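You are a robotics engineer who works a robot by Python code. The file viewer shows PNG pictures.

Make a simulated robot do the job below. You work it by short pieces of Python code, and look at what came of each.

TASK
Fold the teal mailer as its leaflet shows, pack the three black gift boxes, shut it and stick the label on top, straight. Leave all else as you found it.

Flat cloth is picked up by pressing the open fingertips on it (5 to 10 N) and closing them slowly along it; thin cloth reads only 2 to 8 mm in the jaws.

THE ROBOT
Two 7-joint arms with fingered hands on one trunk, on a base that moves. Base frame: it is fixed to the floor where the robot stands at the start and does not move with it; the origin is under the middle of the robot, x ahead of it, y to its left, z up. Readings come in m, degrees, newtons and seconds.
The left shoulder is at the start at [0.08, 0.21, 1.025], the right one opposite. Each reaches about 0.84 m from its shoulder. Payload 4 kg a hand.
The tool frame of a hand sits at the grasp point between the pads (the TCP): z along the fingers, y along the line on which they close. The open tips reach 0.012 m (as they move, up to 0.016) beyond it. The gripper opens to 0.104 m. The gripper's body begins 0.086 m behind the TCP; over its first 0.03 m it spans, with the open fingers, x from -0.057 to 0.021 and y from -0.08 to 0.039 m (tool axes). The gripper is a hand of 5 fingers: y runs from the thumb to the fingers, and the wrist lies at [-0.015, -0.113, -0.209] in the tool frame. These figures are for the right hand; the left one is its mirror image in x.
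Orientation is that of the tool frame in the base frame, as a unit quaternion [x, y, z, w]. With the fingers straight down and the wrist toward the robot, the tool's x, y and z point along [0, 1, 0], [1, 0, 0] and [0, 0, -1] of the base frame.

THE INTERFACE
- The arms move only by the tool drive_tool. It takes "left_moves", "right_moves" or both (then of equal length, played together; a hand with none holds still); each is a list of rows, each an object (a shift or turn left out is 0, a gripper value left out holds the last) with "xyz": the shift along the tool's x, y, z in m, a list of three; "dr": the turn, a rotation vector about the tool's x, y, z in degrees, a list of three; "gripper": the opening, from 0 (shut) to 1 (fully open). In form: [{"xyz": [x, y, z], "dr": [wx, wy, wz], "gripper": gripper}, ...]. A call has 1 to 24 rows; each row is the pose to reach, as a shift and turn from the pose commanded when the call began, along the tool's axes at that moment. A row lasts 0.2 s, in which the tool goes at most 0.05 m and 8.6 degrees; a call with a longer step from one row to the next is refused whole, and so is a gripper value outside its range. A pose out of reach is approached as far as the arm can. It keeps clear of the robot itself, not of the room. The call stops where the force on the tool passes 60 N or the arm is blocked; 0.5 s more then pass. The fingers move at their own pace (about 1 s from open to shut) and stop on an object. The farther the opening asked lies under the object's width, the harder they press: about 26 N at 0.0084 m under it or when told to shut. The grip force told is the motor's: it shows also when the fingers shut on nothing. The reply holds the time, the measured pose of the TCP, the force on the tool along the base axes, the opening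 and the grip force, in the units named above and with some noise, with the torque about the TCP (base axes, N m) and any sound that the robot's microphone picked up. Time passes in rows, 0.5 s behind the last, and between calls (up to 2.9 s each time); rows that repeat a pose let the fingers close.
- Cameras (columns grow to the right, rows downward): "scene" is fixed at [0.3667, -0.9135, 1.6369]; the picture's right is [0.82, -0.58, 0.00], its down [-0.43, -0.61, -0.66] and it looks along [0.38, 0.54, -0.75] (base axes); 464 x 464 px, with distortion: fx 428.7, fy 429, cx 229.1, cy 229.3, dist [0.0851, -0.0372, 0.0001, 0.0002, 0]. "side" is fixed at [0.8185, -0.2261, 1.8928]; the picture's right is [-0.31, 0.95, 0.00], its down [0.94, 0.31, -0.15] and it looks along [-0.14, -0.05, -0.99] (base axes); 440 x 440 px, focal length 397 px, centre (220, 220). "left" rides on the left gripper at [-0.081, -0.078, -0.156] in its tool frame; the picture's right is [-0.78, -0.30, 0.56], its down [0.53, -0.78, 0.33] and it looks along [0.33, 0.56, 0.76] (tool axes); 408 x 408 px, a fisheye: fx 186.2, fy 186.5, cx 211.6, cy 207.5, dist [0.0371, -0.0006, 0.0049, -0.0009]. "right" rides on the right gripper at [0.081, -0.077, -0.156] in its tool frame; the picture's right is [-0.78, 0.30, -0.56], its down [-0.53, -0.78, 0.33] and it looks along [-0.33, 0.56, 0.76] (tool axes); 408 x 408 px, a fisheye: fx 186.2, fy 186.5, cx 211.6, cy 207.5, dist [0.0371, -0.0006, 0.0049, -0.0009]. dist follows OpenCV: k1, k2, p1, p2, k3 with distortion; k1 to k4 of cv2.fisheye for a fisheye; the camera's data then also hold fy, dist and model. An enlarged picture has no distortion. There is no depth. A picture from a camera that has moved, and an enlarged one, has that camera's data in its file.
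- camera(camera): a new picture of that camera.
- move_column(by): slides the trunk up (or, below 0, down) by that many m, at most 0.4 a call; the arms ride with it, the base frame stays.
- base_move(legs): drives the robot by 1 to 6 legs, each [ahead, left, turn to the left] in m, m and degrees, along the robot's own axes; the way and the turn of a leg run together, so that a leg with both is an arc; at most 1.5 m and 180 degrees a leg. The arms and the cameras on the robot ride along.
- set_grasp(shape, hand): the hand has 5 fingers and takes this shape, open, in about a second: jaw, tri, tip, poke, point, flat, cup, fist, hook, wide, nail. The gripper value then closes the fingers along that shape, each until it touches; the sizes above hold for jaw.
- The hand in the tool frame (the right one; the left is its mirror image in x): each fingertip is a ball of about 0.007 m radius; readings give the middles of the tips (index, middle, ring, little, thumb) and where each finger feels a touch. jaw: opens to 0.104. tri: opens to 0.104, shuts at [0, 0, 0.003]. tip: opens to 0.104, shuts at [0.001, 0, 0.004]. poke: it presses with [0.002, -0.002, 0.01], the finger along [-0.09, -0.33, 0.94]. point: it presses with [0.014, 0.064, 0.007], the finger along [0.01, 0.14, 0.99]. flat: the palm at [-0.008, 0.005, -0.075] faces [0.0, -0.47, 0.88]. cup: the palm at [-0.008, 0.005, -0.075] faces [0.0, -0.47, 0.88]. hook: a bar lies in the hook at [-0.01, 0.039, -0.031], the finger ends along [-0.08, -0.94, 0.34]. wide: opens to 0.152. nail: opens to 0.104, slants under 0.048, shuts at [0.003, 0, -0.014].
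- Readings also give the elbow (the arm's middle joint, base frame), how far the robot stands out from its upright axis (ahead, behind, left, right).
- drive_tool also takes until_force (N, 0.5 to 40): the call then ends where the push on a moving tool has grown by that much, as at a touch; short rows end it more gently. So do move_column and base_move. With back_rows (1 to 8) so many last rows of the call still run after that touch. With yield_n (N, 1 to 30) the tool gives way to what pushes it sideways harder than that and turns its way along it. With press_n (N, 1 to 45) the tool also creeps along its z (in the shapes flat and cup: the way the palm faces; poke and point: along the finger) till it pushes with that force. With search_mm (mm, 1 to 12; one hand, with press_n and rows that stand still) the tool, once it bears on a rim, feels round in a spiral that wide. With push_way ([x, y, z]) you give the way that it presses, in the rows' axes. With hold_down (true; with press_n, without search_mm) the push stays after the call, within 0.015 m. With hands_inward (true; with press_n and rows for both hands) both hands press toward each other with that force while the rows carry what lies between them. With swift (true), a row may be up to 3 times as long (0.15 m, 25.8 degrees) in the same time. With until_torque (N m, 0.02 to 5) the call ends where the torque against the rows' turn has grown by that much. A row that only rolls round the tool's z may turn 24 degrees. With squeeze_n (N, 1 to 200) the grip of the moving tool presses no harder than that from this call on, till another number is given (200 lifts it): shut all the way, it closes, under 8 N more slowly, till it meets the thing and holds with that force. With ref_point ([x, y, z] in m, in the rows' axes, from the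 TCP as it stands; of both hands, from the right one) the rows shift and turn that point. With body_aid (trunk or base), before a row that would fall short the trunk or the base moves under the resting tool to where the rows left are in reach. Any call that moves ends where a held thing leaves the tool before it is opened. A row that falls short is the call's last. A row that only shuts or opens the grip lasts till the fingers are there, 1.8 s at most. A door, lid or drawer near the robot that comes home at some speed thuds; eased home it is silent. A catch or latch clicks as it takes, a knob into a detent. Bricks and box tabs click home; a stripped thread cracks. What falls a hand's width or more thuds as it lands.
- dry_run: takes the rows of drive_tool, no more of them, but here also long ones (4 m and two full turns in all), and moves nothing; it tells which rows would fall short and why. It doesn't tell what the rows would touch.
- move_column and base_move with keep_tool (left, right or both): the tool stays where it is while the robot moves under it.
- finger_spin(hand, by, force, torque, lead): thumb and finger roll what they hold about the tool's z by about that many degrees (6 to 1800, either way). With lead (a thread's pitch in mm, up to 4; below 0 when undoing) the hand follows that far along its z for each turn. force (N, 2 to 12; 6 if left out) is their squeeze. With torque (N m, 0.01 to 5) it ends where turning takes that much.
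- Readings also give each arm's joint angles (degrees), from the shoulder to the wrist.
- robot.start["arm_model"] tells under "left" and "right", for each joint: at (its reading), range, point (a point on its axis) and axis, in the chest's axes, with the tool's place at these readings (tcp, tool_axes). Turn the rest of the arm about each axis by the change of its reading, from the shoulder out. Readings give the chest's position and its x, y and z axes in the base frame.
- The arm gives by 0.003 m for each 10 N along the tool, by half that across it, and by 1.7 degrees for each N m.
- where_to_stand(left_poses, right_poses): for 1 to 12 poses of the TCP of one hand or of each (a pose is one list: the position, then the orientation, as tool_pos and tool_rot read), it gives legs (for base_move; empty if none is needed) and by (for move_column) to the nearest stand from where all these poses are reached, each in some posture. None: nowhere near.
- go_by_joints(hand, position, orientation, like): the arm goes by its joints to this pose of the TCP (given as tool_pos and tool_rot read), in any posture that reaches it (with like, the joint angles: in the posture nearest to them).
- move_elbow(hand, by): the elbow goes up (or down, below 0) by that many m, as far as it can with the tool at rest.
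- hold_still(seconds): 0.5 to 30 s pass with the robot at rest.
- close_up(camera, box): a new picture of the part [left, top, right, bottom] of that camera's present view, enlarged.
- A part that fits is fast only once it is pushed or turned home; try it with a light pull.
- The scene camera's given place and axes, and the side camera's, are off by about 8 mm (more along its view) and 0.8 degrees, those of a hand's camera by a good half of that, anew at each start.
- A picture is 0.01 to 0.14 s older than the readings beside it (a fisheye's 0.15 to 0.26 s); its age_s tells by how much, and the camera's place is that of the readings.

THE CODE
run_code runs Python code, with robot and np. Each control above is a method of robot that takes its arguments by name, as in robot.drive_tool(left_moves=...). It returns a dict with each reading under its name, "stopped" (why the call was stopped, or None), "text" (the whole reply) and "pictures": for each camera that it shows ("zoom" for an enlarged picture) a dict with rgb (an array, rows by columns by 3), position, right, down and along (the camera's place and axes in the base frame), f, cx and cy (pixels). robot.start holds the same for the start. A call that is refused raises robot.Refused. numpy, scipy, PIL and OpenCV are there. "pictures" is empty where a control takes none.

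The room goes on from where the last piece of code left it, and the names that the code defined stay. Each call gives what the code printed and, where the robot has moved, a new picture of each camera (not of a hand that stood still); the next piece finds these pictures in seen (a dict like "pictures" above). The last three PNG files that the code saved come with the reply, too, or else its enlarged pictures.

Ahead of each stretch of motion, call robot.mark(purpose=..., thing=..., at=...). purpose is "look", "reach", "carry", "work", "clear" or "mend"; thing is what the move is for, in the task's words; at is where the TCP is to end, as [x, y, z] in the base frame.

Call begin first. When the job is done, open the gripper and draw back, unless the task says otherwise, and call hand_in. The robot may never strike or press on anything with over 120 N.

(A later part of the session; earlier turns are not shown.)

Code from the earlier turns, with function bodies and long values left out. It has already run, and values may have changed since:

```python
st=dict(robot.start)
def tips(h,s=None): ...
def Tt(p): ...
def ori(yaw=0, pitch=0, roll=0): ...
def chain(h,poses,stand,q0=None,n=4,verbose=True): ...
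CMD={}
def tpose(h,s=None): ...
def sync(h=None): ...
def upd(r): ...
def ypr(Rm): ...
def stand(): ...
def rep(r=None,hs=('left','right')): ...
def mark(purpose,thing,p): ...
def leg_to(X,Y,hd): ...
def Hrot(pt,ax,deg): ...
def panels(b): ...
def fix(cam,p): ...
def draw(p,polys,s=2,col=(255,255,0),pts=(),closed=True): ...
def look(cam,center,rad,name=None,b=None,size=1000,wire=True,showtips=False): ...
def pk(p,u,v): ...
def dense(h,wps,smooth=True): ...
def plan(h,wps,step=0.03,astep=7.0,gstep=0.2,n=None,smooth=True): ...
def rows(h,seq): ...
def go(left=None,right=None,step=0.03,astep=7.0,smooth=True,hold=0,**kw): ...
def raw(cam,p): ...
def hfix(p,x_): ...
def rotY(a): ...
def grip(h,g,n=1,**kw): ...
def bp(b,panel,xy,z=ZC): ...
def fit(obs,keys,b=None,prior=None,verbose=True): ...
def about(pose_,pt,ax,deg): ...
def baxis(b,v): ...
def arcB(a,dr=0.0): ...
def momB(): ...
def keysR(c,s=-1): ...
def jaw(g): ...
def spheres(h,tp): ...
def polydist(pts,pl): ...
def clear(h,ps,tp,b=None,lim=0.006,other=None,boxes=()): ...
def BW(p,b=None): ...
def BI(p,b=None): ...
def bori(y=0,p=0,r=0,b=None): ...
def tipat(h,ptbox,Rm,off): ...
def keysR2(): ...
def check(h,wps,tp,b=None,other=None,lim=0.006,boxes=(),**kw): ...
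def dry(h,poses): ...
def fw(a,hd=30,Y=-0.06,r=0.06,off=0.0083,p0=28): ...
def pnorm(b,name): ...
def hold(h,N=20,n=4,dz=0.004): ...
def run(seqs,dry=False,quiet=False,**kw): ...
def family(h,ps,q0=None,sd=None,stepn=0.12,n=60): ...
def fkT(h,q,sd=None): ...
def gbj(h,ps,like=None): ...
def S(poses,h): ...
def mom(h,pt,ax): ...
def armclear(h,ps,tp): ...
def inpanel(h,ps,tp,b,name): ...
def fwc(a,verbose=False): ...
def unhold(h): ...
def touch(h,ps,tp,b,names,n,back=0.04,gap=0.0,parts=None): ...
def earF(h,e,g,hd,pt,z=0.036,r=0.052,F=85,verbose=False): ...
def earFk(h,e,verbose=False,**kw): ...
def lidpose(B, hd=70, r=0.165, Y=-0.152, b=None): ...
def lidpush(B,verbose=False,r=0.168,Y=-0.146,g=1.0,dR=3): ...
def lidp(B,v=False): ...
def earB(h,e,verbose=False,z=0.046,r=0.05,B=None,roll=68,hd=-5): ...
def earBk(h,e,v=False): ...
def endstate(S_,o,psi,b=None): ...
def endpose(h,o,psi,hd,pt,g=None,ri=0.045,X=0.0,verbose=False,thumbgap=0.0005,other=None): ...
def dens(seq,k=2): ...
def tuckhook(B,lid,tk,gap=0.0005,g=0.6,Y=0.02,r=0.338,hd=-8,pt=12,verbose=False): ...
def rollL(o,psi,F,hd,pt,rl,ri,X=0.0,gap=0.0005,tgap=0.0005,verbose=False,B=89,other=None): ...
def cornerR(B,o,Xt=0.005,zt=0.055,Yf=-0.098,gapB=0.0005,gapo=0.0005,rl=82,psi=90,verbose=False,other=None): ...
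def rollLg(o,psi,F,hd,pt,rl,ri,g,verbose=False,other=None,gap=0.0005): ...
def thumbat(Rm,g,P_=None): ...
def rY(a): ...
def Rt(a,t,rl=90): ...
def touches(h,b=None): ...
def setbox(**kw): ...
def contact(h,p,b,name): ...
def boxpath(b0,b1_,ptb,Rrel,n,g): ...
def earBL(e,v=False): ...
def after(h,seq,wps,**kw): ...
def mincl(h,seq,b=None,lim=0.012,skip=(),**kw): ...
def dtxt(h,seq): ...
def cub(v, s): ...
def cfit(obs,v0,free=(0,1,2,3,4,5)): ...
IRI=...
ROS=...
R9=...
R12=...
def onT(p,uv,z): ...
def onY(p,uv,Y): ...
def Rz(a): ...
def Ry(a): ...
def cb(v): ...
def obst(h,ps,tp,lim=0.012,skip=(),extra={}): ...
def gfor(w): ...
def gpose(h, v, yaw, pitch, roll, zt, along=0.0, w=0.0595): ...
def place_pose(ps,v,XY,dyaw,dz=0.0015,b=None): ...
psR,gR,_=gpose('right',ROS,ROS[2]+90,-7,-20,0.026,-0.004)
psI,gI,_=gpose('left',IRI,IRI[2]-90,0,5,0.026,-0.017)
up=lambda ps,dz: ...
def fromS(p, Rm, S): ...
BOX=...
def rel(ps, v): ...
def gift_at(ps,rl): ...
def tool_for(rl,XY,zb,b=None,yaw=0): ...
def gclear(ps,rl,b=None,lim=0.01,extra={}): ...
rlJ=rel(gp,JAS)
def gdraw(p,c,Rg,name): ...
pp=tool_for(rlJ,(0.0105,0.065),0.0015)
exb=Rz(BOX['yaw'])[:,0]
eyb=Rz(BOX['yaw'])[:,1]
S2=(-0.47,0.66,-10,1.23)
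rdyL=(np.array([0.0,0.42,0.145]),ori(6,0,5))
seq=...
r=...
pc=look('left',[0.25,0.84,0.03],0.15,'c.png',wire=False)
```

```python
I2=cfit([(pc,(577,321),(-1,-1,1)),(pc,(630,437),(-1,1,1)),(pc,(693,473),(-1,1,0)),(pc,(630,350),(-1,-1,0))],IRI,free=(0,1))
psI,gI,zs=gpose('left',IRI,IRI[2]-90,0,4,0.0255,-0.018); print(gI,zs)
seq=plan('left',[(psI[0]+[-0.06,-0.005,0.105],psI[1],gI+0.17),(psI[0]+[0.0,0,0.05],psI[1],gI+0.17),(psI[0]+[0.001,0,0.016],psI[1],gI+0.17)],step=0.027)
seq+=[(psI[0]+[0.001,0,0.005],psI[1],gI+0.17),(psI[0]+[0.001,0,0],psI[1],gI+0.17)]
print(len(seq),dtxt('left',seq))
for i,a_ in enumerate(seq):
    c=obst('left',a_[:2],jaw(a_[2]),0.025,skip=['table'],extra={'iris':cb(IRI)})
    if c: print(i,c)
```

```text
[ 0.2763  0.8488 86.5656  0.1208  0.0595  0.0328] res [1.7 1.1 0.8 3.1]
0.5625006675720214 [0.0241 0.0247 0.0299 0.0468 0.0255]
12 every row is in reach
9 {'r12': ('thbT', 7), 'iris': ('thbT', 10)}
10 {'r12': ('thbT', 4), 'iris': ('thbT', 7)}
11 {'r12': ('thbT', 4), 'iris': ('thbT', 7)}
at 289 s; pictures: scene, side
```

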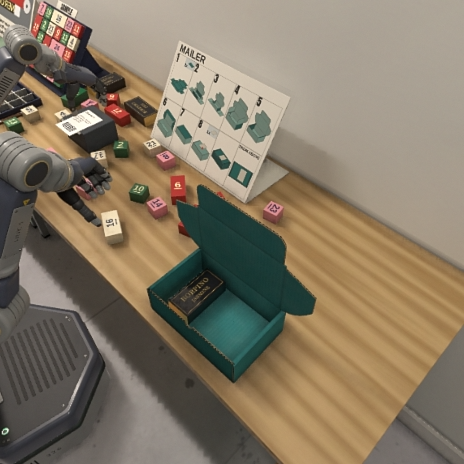

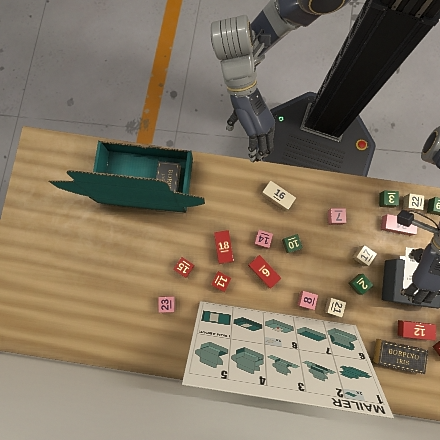

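```python
r=run({'left':seq[:9]})
pc=look('left',[0.26,0.83,0.03],0.10,None,wire=False)
def cdraw(p,vs,name):
    E=[]
    for v_ in vs:
        c,Rg,hf=cb(v_)
        for a in range(3):
            for s1 in (-1,1):
                for s2 in (-1,1):
                    v=np.zeros((2,3)); v[:,a]=[-1,1]; v[:,(a+1)%3]=s1; v[:,(a+2)%3]=s2; E.append(c+(v*hf)@Rg.T)
    draw(p,E,s=p['s']).save(name)
cdraw(pc,[IRI,R12],'c.png')
print(np.round(seq[8][0],4))
```

```text
!! off left [ 0.0002 -0.0054 -0.0004] 0.2
t 291.4 stopped: None ["left joints allow a turn about the tool's z of: [50.0, -60.0]"]
   left [0.2763 0.819  0.0708] [-3.5 -0.   4.1] F [1. 0. 0.] open 0.0741 ff 0.1 q [7, 51, -2, 46, -3, -60, 1]
[0.2761 0.8244 0.0712]
at 291 s; pictures: scene, right, left, side, c.png
```

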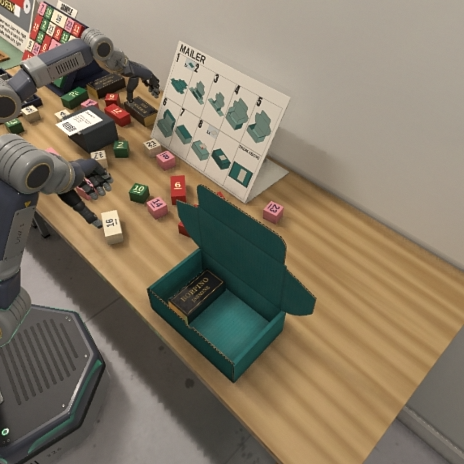

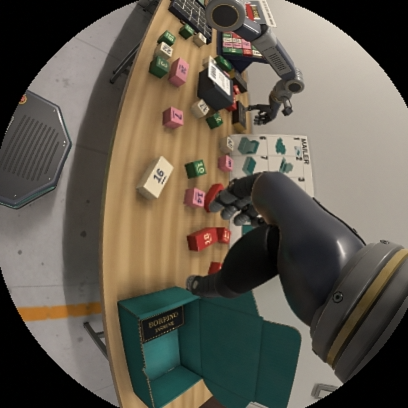

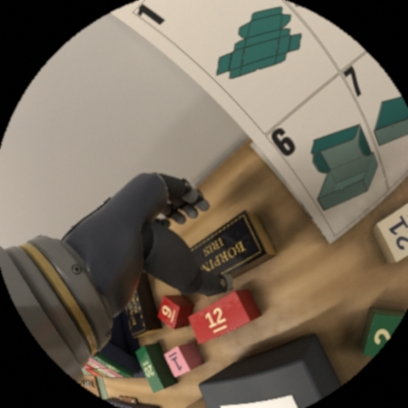

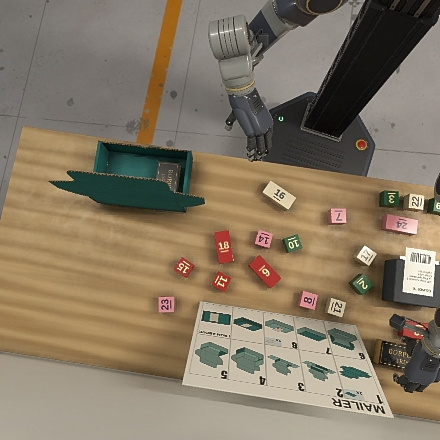

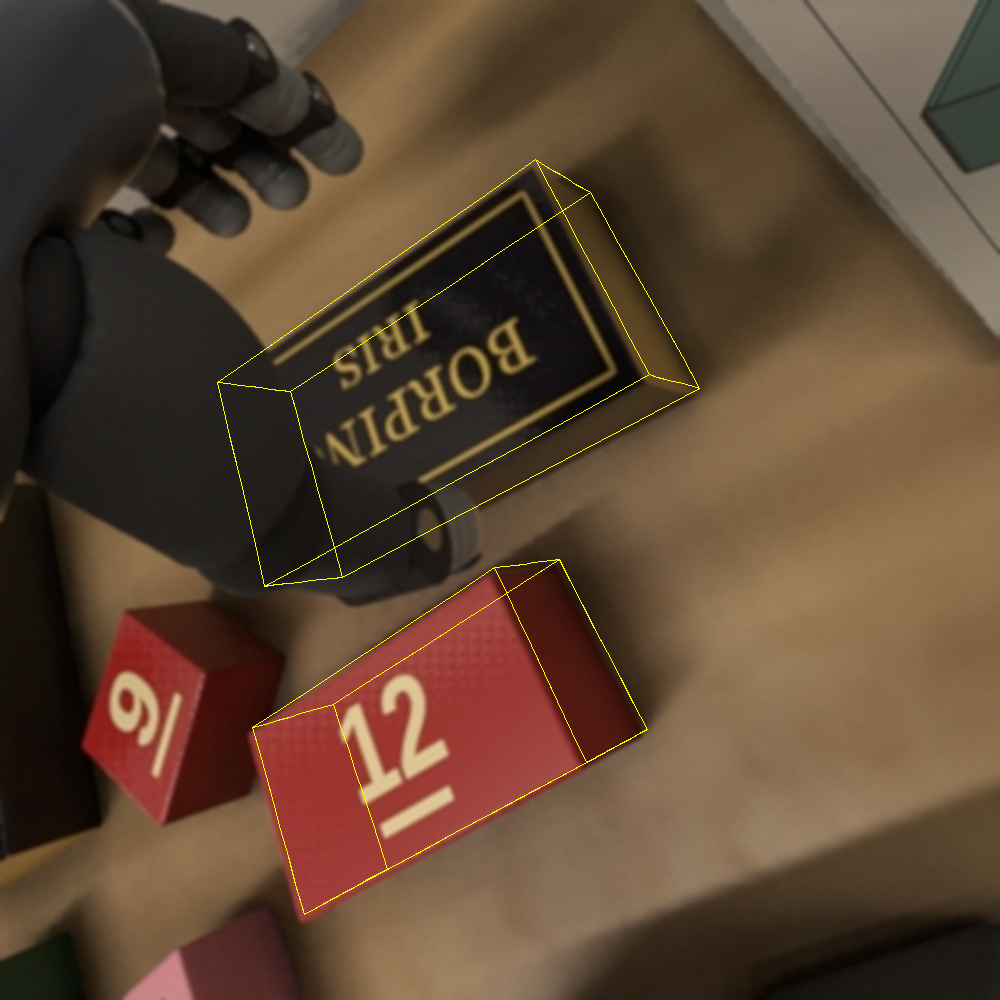

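```python
IRI[1]=0.8435
psI,gI,zs=gpose('left',IRI,IRI[2]-90,0,4,0.0255,-0.018)
r=run({'left':[(psI[0]+[0.001,0,z],psI[1],gI+0.17) for z in (0.028,0.014,0.005,0.0,0.0)]})
print(np.round(psI[0],4))
if abs(tpose('left')[0][2]-psI[0][2])<0.002:
    r=grip('left',0.4,squeeze_n=12)
    print(np.round(Tt(tips('left')),4))
pc=look('left',[0.26,0.83,0.03],0.10,None,wire=False); cdraw(pc,[IRI,R12],'c.png')
```

```text
t 292.8 stopped: None ["left joints allow a turn about the tool's z of: [40.0, -50.0]"]
   left [0.2765 0.8274 0.0268] [-3.5 -0.   4.1] F [ 0.8 -0.   0. ] open 0.0741 ff 0.0 q [8, 50, -2, 40, -3, -53, 1]
[0.2758 0.8253 0.0279]
t 294.1 stopped: None ['left_touch: [[-0.0062, 0.0292, 0.0038], [0.0117, 0.0295, 0.0045], [0.028, 0.0291, 0.0008], -, [0.0011, -0.0303, 0.003]]', "left joints allow a turn about the tool's z of: [40.0, -50.0]"]
   left [0.277  0.8277 0.027 ] [-3.5 -0.   4.1] F [ 1.  -0.7 -0.9] open 0.0532 ff 11.8 q [8, 50, -2, 40, -3, -53, 1]
[[0.31   0.8204 0.0231]
 [0.3127 0.8366 0.0241]
 [0.313  0.854  0.0291]
 [0.3107 0.8678 0.0421]
 [0.2419 0.8292 0.0239]]
at 294 s; pictures: scene, left, side, c.png
```

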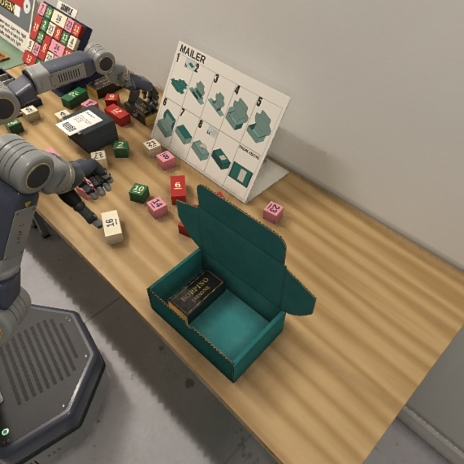

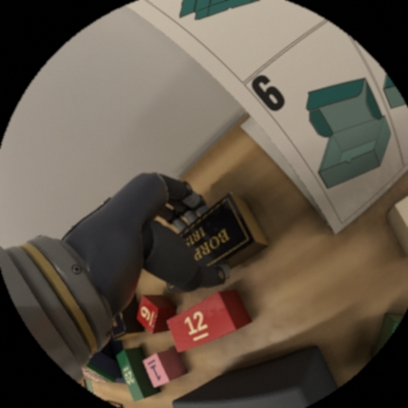

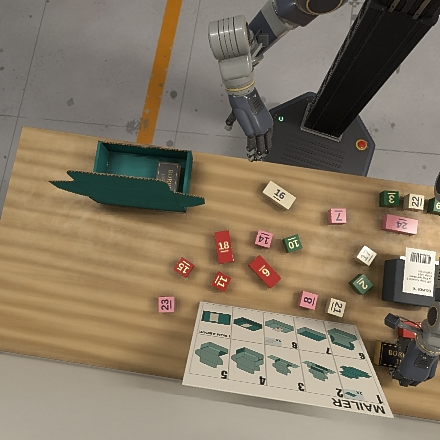

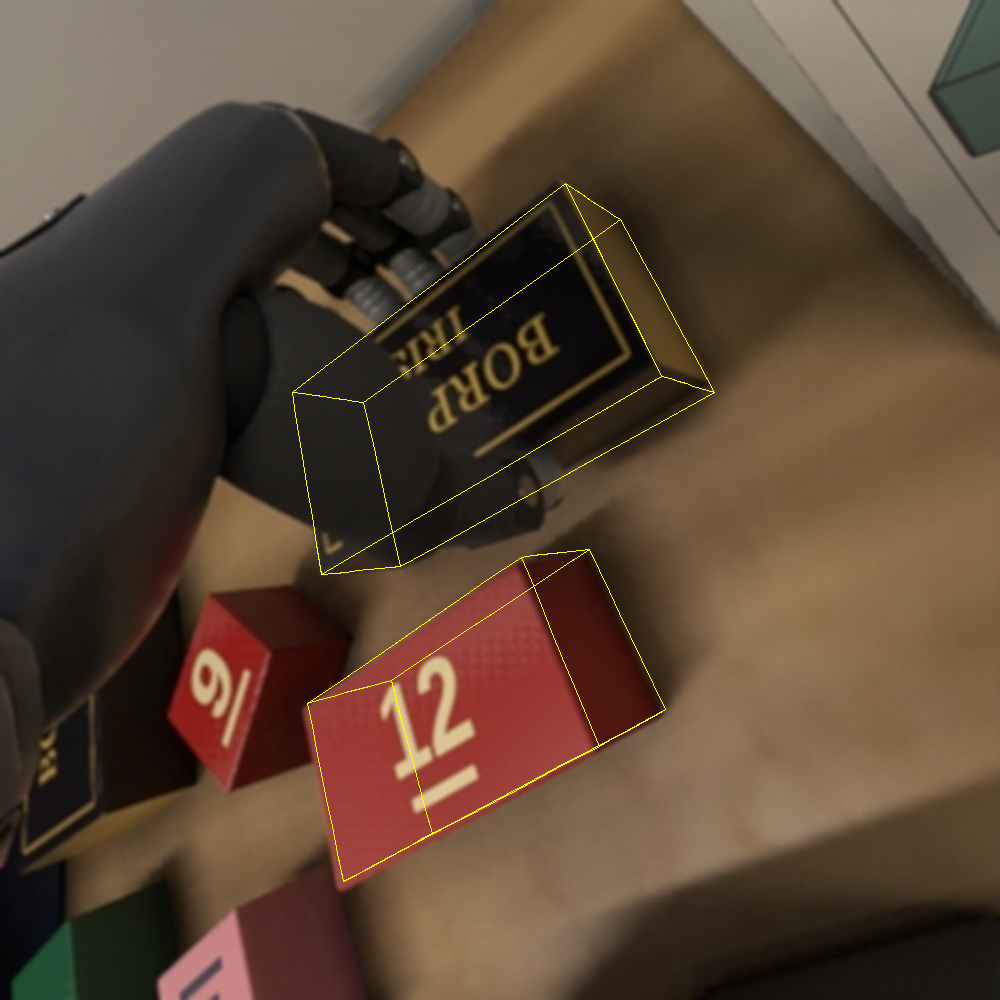

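```python
sync('left'); gp=CMD['left']; IRI[1]=0.8445; rlI=rel(gp,IRI)
S4=(-0.56,0.09,2.4,1.23); S3=(-0.46,1.05,22,1.23)
trv=fromS([-0.16,0.29,0.15],ori(-70,0,12),S4)
seq=plan('left',[(gp[0]+[0,0,0.025],gp[1],0.4),(gp[0]+[-0.012,0.003,0.085],gp[1],0.4),(gp[0]+[-0.10,0.005,0.125],ori(-18,0,6),0.4),trv+(0.4,)],step=0.03)
print(len(seq),dtxt('left',seq),trv[0])
bad=False
for i,a_ in enumerate(seq):
    c={**obst('left',a_[:2],jaw(0.56),0.02,skip=['table']),**gclear(a_,rlI,lim=0.02)}
    if c: print(i,c)
```

```text
16 every row is in reach [-0.0371  0.7839  0.15  ]
0 {'r12': ('thbT', 19)}
at 294 s; pictures: scene, side
```

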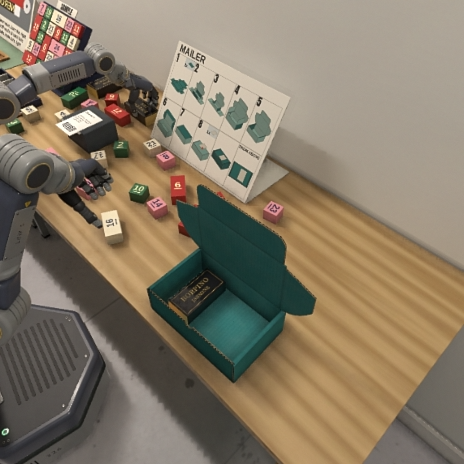

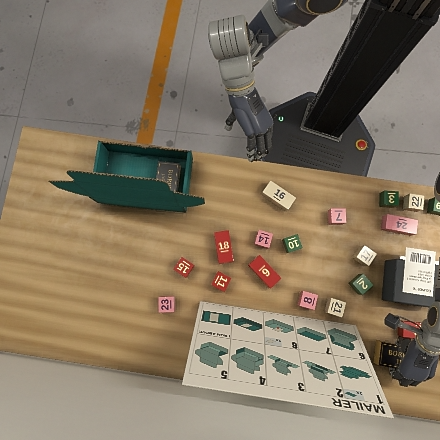

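```python
mark('carry','black gift box IRIS',BW([0,0,0.04]))
r=run({'left':seq})
if not r.get('failed') and st['left_finger_force']>5:
    mark('reach','black gift box ROSE',psR[0])
    r=upd(robot.base_move(legs=[leg_to(*S3[:3])])); sync(); rep(r); print(stand())
pc=look('right',[0.27,1.06,0.06],0.2,None,wire=False); cdraw(pc,[ROS,R9],'c.png')
psR,gR,zs=gpose('right',ROS,ROS[2]+90,-7,-20,0.026,-0.004)
seq=plan('right',[(np.array([0.10,1.0,0.17]),ori(91,-5,-22),gR+0.18),(psR[0]+[-0.035,-0.008,0.085],psR[1],gR+0.18),(psR[0]+[-0.003,-0.001,0.04],psR[1],gR+0.18)],step=0.028)
print(len(seq),dtxt('right',seq))
for i,a_ in enumerate(seq):
    c=obst('right',a_[:2],jaw(a_[2]),0.03,skip=['table'],extra={'rose':cb(ROS)})
    if c: print(i,c)
chain('right',[a_[:2] for a_ in seq[::3]]+[psR],stand());
```

```text
!! off left [0.0004 0.0022 0.0042] 0.3
t 298.4 stopped: None ['left_touch: [[-0.0067, 0.0288, 0.0043], [0.0114, 0.0293, 0.0039], [0.0287, 0.0302, 0.0015], -, [-0.0001, -0.0299, 0.0029]]', "left joints allow a turn about the tool's z of: [180.0, -130.0]"]
   left [-0.0367  0.7862  0.1542] [-82.6   0.2  12.2] F [-0.5  1.3  0.2] open 0.0527 ff 12.3 q [21, 18, -5, 116, 43, -114, -67]
t 300.9 stopped: None ['left_touch: [[-0.0062, 0.0284, 0.0039], [0.0117, 0.029, 0.0039], [0.0268, 0.0287, 0.0004], -, [0.0009, -0.0301, 0.0032]]']
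   left [-0.149   1.3652  0.1527] [-50.6   0.1  12. ] F [-0.5  0.2  0.3] open 0.0526 ff 12.0 q [21, 18, -5, 116, 43, -114, -67]
   right [-0.0313  0.9294  0.2223] [ 91.7  -3.  -21.7] F [-0.1 -0.5 -0.7] open 0.0724 ff 0.1 q [70, 30, -38, 131, 66, -115, -58]
(np.float64(-0.4594673619223587), np.float64(1.0416892181781263), np.float64(21.795191814379134), 1.2302)
14 every row is in reach
9 {'display': ('mid2', 27)}
10 {'display': ('mid1', 13)}
11 {'display': ('mid1', 6)}
12 {'display': ('mid1', 2)}
13 {'display': ('mid1', 6), 'rose': ('idxT', 18)}
right [-0.009  0.943  0.214] q [  76.   38.  -54.  125.   68. -103.  -55.] err 0.0000 elbow [-0.22  0.73  0.18] margin 12
right [0.058 0.98  0.187] q [ 70.  48. -65. 111.  65. -85. -52.] err 0.0000 elbow [-0.18  0.7   0.22] margin 30
right [0.129 1.012 0.16 ] q [ 59.  55. -67.  94.  65. -75. -54.] err 0.0000 elbow [-0.13  0.72  0.25] margin 40
right [0.204 1.039 0.133] q [ 45.  61. -65.  71.  69. -67. -62.] err 0.0000 elbow [-0.08  0.76  0.28] margin 48
right [0.263 1.056 0.089] q [ 33.  64. -61.  46.  73. -61. -75.] err 0.0000 elbow [-0.05  0.81  0.29] margin 44
right [0.281 1.059 0.024] q [ 24.  62. -56.  28.  76. -54. -88.] err 0.0000 elbow [-0.05  0.85  0.28] margin 26
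at 301 s; pictures: scene, right, left, side, c.png
```

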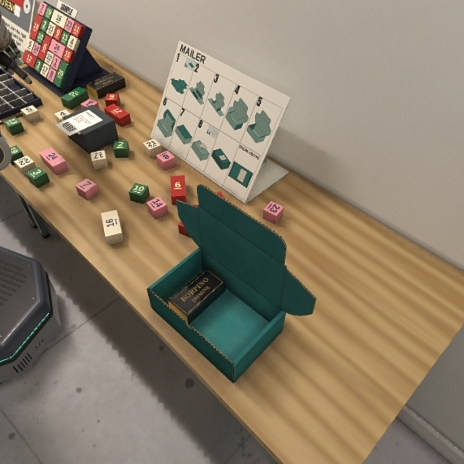

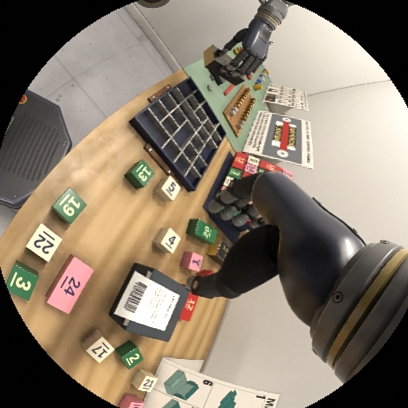

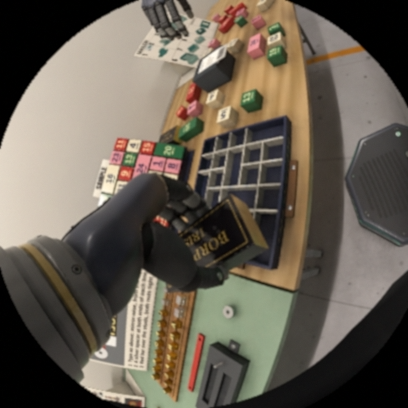

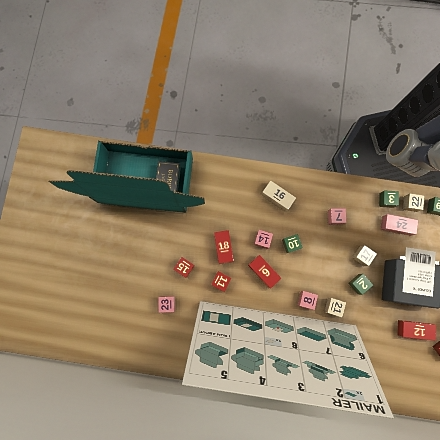

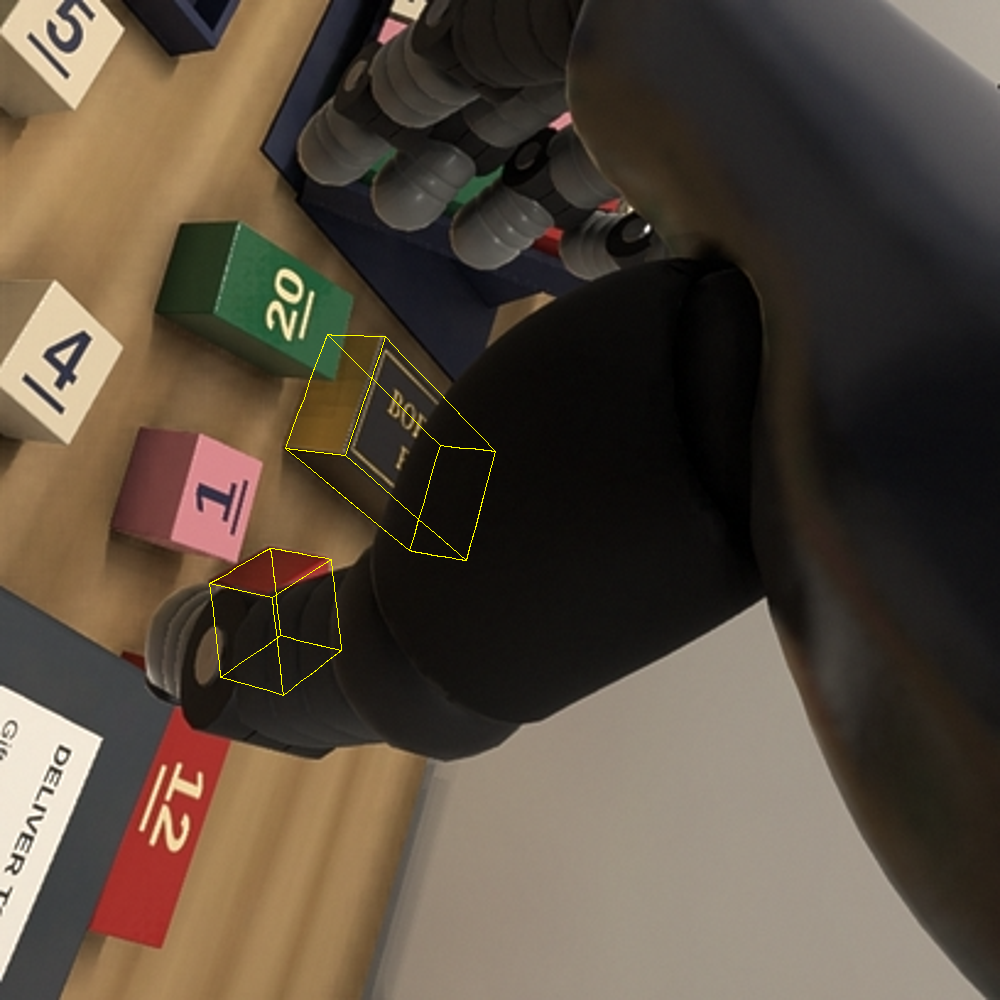

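```python
g_=gR+0.17
seq=plan('right',[(np.array([0.10,0.98,0.17]),ori(91,-4,-22),g_),(psR[0]+[-0.045,-0.04,0.082],psR[1],g_),(psR[0]+[0.002,-0.014,0.043],psR[1],g_),(psR[0]+[0.002,-0.002,0.034],psR[1],g_)],step=0.026)
seq2=[(psR[0]+[0.001,-0.001,z],psR[1],g_) for z in (0.02,0.009,0.003,0,0)]
print(len(seq),dtxt('right',seq+seq2))
worst=99
for i,a_ in enumerate(seq+seq2):
    c=obst('right',a_[:2],jaw(a_[2]),0.03,skip=['table'],extra={'rose':cb(ROS)})
    if c: print(i,c); worst=min([worst]+[v[1] for k_,v in c.items() if k_!='rose'])
if worst>=12:
    r=run({'right':seq})
    pc=look('right',[0.27,1.07,0.05],0.12,None,wire=False); cdraw(pc,[ROS,R9],'c.png')
    pb=look('scene',[0.27,1.07,0.08],0.15,None,wire=False); cdraw(pb,[ROS,R9],'b.png')
```

```text
15 every row is in reach
12 {'display': ('mid1', 29)}
13 {'display': ('mid1', 20), 'rose': ('idxT', 22)}
14 {'display': ('mid1', 11), 'rose': ('idxT', 12)}
15 {'display': ('mid1', 14), 'rose': ('idxT', 8)}
16 {'display': ('mid1', 18), 'rose': ('midT', 7)}
17 {'display': ('mid1', 20), 'rose': ('midT', 7)}
18 {'display': ('mid1', 22), 'rose': ('midT', 7)}
19 {'display': ('mid1', 22), 'rose': ('midT', 7)}
at 301 s; pictures: scene, side
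```

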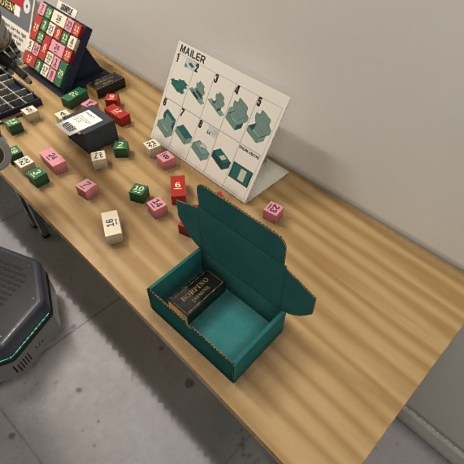

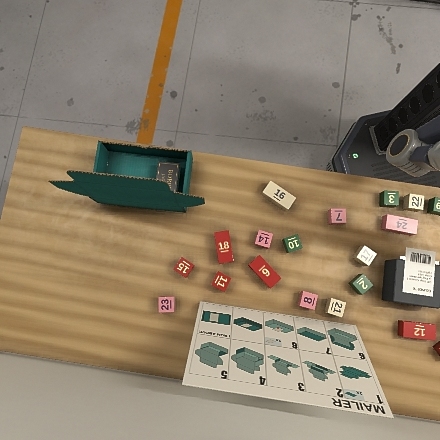

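```python
r=run({'right':seq[:14]})
pc=look('right',[0.27,1.07,0.05],0.12,None,wire=False); cdraw(pc,[ROS,R9],'c.png')
pb=look('scene',[0.27,1.07,0.08],0.15,None,wire=False); cdraw(pb,[ROS,R9],'b.png')
print(np.round(seq[13][0],4))
```

```text
t 304.3 stopped: None ['left_touch: [[-0.0066, 0.0291, 0.0039], [0.0104, 0.0299, 0.0038], [0.0276, 0.0286, 0.0], -, [0.0004, -0.0304, 0.0028]]', "right joints allow a turn about the tool's z of: [170.0, -30.0]"]
   right [0.2801 1.0406 0.0742] [ 92.   -7.1 -20.1] F [ 0.2  0.6 -0.2] open 0.0767 ff 0.1 q [29, 60, -46, 42, 62, -65, -82]
[0.2807 1.0398 0.0735]
at 304 s; pictures: scene, right, side, c.png, b.png
```

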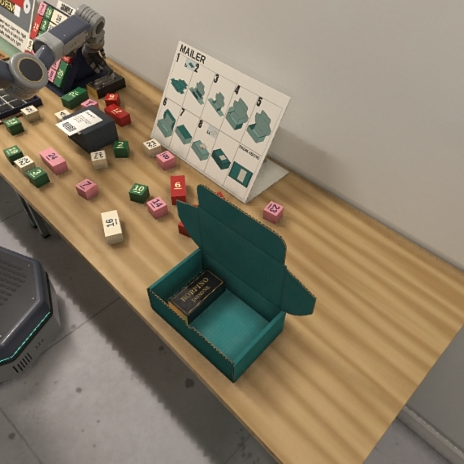

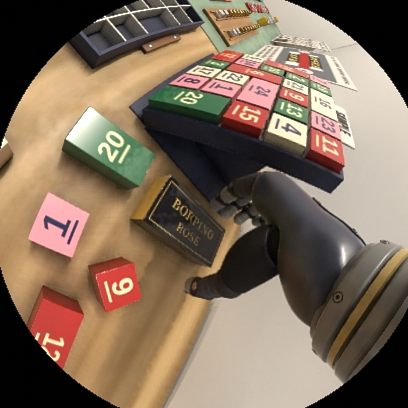

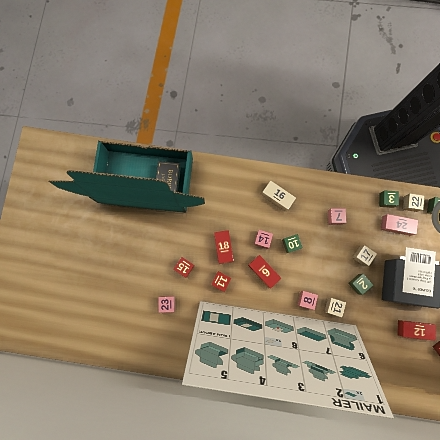

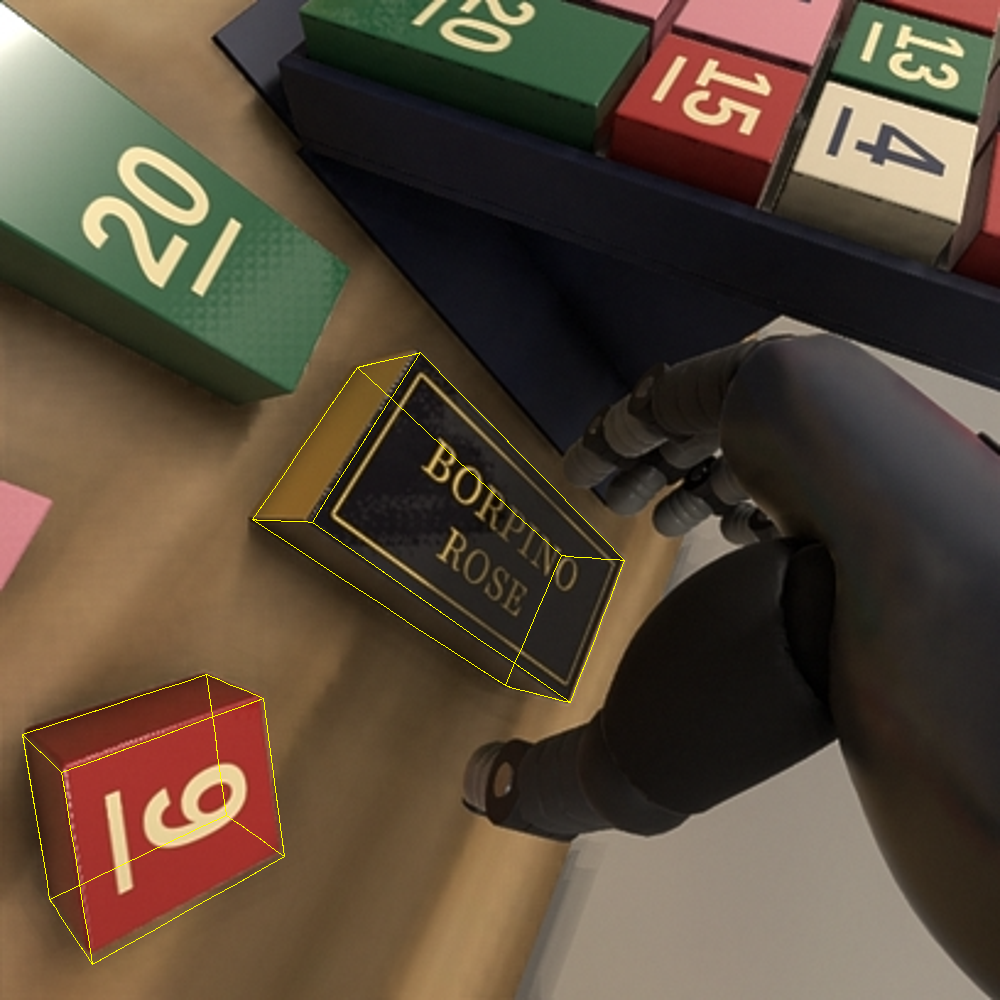

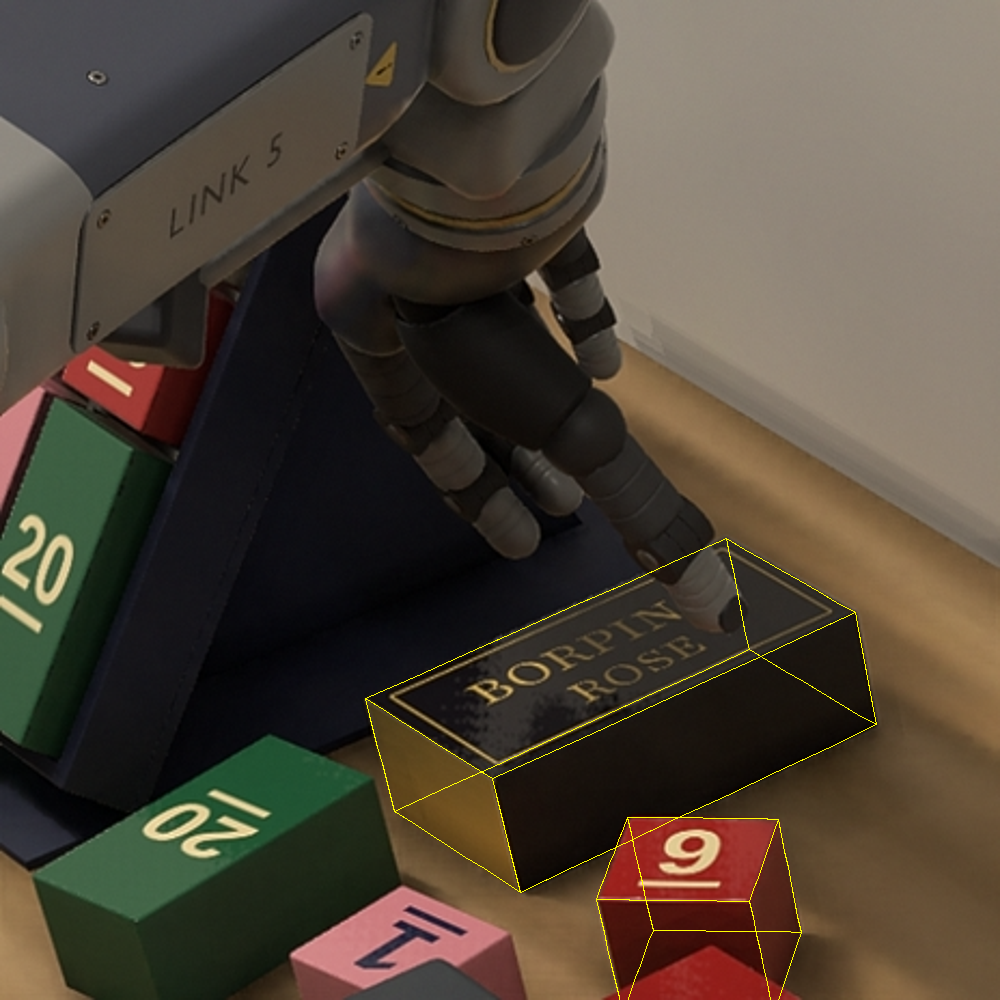

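```python
r=run({'right':[(psR[0]+[0.002,-0.005,0.034],psR[1],g_)]+seq2})
print(np.round(psR[0],4))
if np.linalg.norm(tpose('right')[0]-psR[0])<0.003:
    r=grip('right',0.4,squeeze_n=12)
    print(np.round(Tt(tips('right')),4))
sync('right'); gp=CMD['right']; rlR=rel(gp,ROS)
pc=look('right',[0.27,1.06,0.03],0.11,None,wire=False); cdraw(pc,[ROS,R9],'c.png')
trvR=fromS([-0.165,-0.03,0.14],ori(88,-7,-20),S4)
seq=plan('right',[(gp[0]+[0,-0.002,0.018],gp[1],0.4),(gp[0]+[-0.006,-0.022,0.055],gp[1],0.4),(gp[0]+[-0.09,-0.05,0.11],gp[1],0.4),trvR+(0.4,)],step=0.03)
print(len(seq),dtxt('right',seq),trvR[0])
for i,a_ in enumerate(seq):
    c={**obst('right',a_[:2],jaw(0.56),0.025,skip=['table']),**gclear(a_,rlR,lim=0.025)}
    if c: print(i,c)
```

```text
t 306.2 stopped: None ['left_touch: [[-0.0058, 0.0292, 0.004], [0.0102, 0.0289, 0.0039], [0.0267, 0.0299, -0.0005], -, [-0.0004, -0.0301, 0.0038]]', "right joints allow a turn about the tool's z of: [150.0, -20.0]"]
   right [0.2829 1.0592 0.0245] [ 92.   -7.3 -20.1] F [ 1.  -0.2  0.9] open 0.0768 ff 0.1 q [24, 59, -44, 32, 64, -58, -87]
[0.2809 1.0594 0.024 ]
t 307.5 stopped: None ['left_touch: [[-0.0056, 0.0292, 0.0039], [0.0105, 0.0283, 0.004], [0.0264, 0.0294, -0.0005], -, [0.0, -0.03, 0.0029]]', 'right_touch: [[0.0055, 0.0295, 0.0044], [-0.0113, 0.0292, 0.0041], [-0.0263, 0.0278, 0.0015], -, [0.0021, -0.03, 0.0023]]', "right joints allow a turn about the tool's z of: [150.0, -20.0]"]
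   right [0.2828 1.0593 0.0242] [ 92.   -7.3 -20.1] F [-0.6 -0.3 -0.1] open 0.054 ff 11.5 q [24, 59, -44, 32, 64, -58, -87]
[[0.2787 1.0931 0.0138]
 [0.2942 1.0922 0.0202]
 [0.3093 1.0944 0.0302]
 [0.3198 1.0936 0.046 ]
 [0.2827 1.0243 0.0252]]
14 every row is in reach [-0.0471  1.06    0.14  ]
0 {'display': ('mid1', 18), 'g20': 21}
1 {'display': ('mid1', 25)}
at 308 s; pictures: scene, right, side, c.png
```

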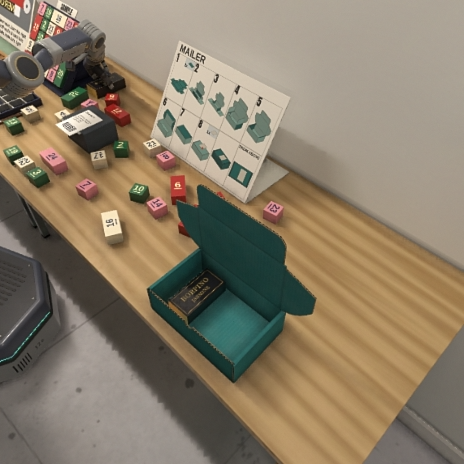

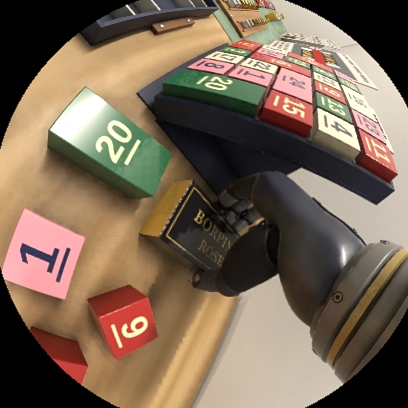

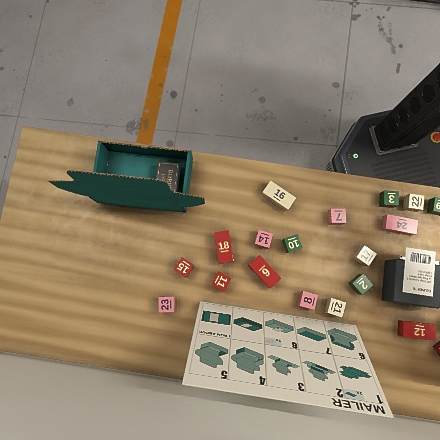

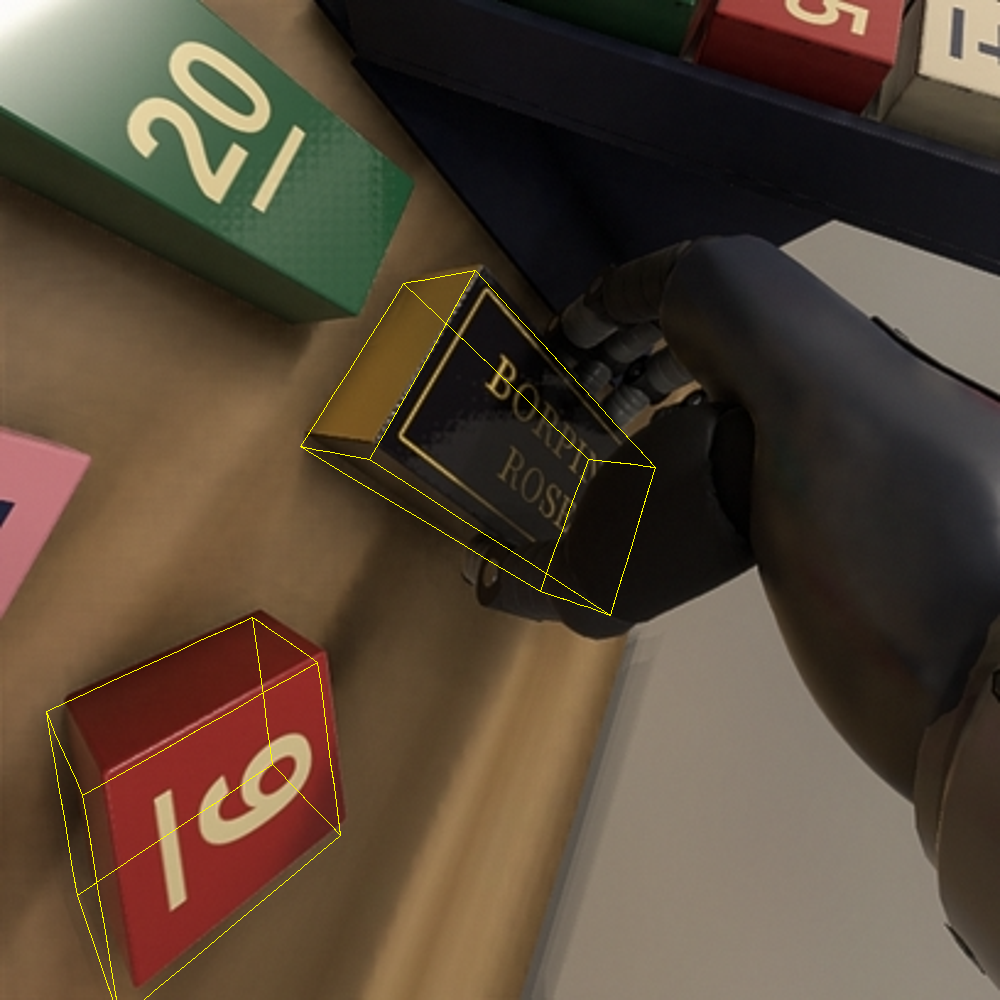

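```python
mark('carry','black gift box ROSE',BW([0.01,-0.065,0.025]))
r=run({'right':seq}); sync()
S4=(-0.56,0.081,2.4,1.23)
def legpath(s,leg,n=12):
    out=[]; th=np.radians(leg[2])
    for t in np.arange(1,n+1)/n:
        a=th*t
        V=np.array([[np.sin(a),-(1-np.cos(a))],[1-np.cos(a),np.sin(a)]])/th if abs(th)>1e-5 else np.eye(2)*t
        d=Rz(s[2])[:2,:2]@V@np.array(leg[:2]); out.append((s[0]+d[0],s[1]+d[1],s[2]+leg[2]*t))
    return out
def ride(ps,s1):
    s=stand(); A=Rz(s1[2]-s[2]); return (A@(ps[0]-[s[0],s[1],0])+[s1[0],s1[1],0],A@ps[1])
lg=leg_to(*S4[:3]); print(lg)
for s1 in legpath(stand(),lg,16):
    a_=ride(CMD['right'],s1); b_=ride(CMD['left'],s1)
    print(np.round(s1,2),gclear(a_,rlR,lim=0.04),clear('right',a_,jaw(0.56),BOX,0.04),gclear(b_,rlI,lim=0.04))
```

```text
t 310.8 stopped: None ['left_touch: [[-0.006, 0.0296, 0.0047], [0.0106, 0.0295, 0.0037], [0.0274, 0.0293, 0.0008], -, [0.0006, -0.03, 0.003]]', 'right_touch: [[0.0067, 0.0296, 0.0054], [-0.0098, 0.0291, 0.004], [-0.028, 0.0291, 0.0006], -, [-0.0003, -0.0306, 0.0021]]', "right joints allow a turn about the tool's z of: [50.0, -210.0]"]
   right [-0.0458  1.0617  0.1405] [106.9  -6.7 -20.3] F [ 0.6 -0.6  0. ] open 0.0533 ff 12.2 q [61, 24, -68, 123, 46, -96, -59]
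[-0.3011, -0.923, -19.4]
[-0.46  0.98 20.58] {} {} {}
[-0.45  0.92 19.37] {} {} {}
[-0.45  0.86 18.16] {} {} {}
[-0.45  0.8  16.95] {} {} {}
[-0.46  0.74 15.73] {} {} {}
[-0.46  0.68 14.52] {} {} {}
[-0.46  0.62 13.31] {} {} {}
[-0.47  0.56 12.1 ] {} {} {}
[-0.48  0.5  10.88] {} {} {}
[-0.48  0.44  9.67] {} {} {}
[-0.49  0.38  8.46] {'dL': 0} {} {}
[-0.5   0.32  7.25] {'F': 40, 'lid': 17, 'dL': 16, 'oL': 37, 'sL': 37, 'iL': 39} {'lit2:dL': 9, 'litT:dL': 9} {}
[-0.52  0.26  6.03] {'F': 38, 'lid': 33, 'dL': 38} {} {}
[-0.53  0.2   4.82] {'F': 38} {} {}
[-0.54  0.14  3.61] {'F': 38, 'sR': 39, 'iR': 39} {} {}
[-0.56  0.08  2.4 ] {'F': 38, 'oR': 39, 'sR': 37, 'iR': 37} {} {}
at 311 s; pictures: scene, right, side
```

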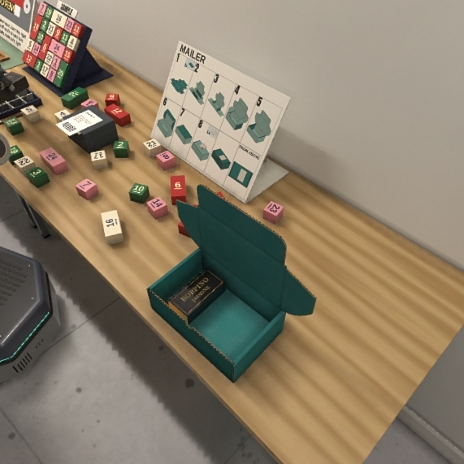

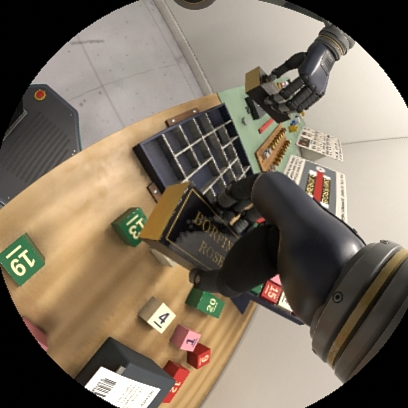

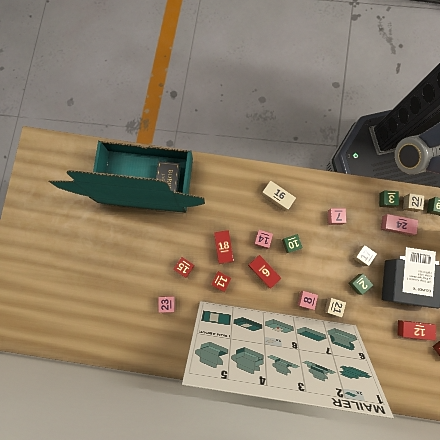

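```python
mid=(-0.572,0.55,2.4)
l1=leg_to(*mid); d=Rz(2.4)[:2,:2].T@(np.array(S4[:2])-mid[:2]); l2=[round(float(d[0]),4),round(float(d[1]),4),0]
ok=True
for s1 in legpath(stand(),l1,6)+legpath(mid,l2,10):
    a_=ride(CMD['right'],s1); b_=ride(CMD['left'],s1)
    c={**gclear(a_,rlR,lim=0.03),**clear('right',a_,jaw(0.56),BOX,0.03),**gclear(b_,rlI,lim=0.03)}
    if c: print(np.round(s1,2),c); ok=False
if ok:
    r=upd(robot.base_move(legs=[l1,l2])); sync(); rep(r); print(stand())
    c,Rg=gift_at(tpose('right'),rlR)
    pc=look('right',c,0.13,None,wire=False); gdraw(pc,c,Rg,'c.png')
    c,Rg=gift_at(tpose('left'),rlI)
    pb=look('left',c,0.13,None,wire=False); gdraw(pb,c,Rg,'b.png')
    pa=look('side',[-0.08,0.1,0.05],0.17,'a.png')
```

```text
t 316.4 stopped: None ['left_touch: [[-0.0061, 0.0291, 0.004], [0.0111, 0.029, 0.0037], [0.0276, 0.0291, 0.0004], -, [-0.0006, -0.0301, 0.0026]]', 'right_touch: [[0.0058, 0.0293, 0.0054], [-0.0115, 0.0288, 0.0038], [-0.027, 0.0276, 0.0008], -, [-0.0006, -0.031, 0.0026]]']
   left [-0.1702  0.29    0.1542] [-70.2   0.2  12.1] F [-0.1  0.3 -0.8] open 0.0526 ff 12.2 q [21, 18, -5, 116, 43, -114, -67]
   right [-0.175  -0.0336  0.1402] [ 87.3  -6.6 -20. ] F [ 0.1 -0.3  0.2] open 0.053 ff 11.9 q [61, 24, -68, 123, 46, -96, -59]
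(np.float64(-0.5709391038260015), np.float64(0.08936924004211783), np.float64(2.295191814379134), 1.2304)
at 316 s; pictures: scene, right, left, side, c.png, b.png, a.png
```

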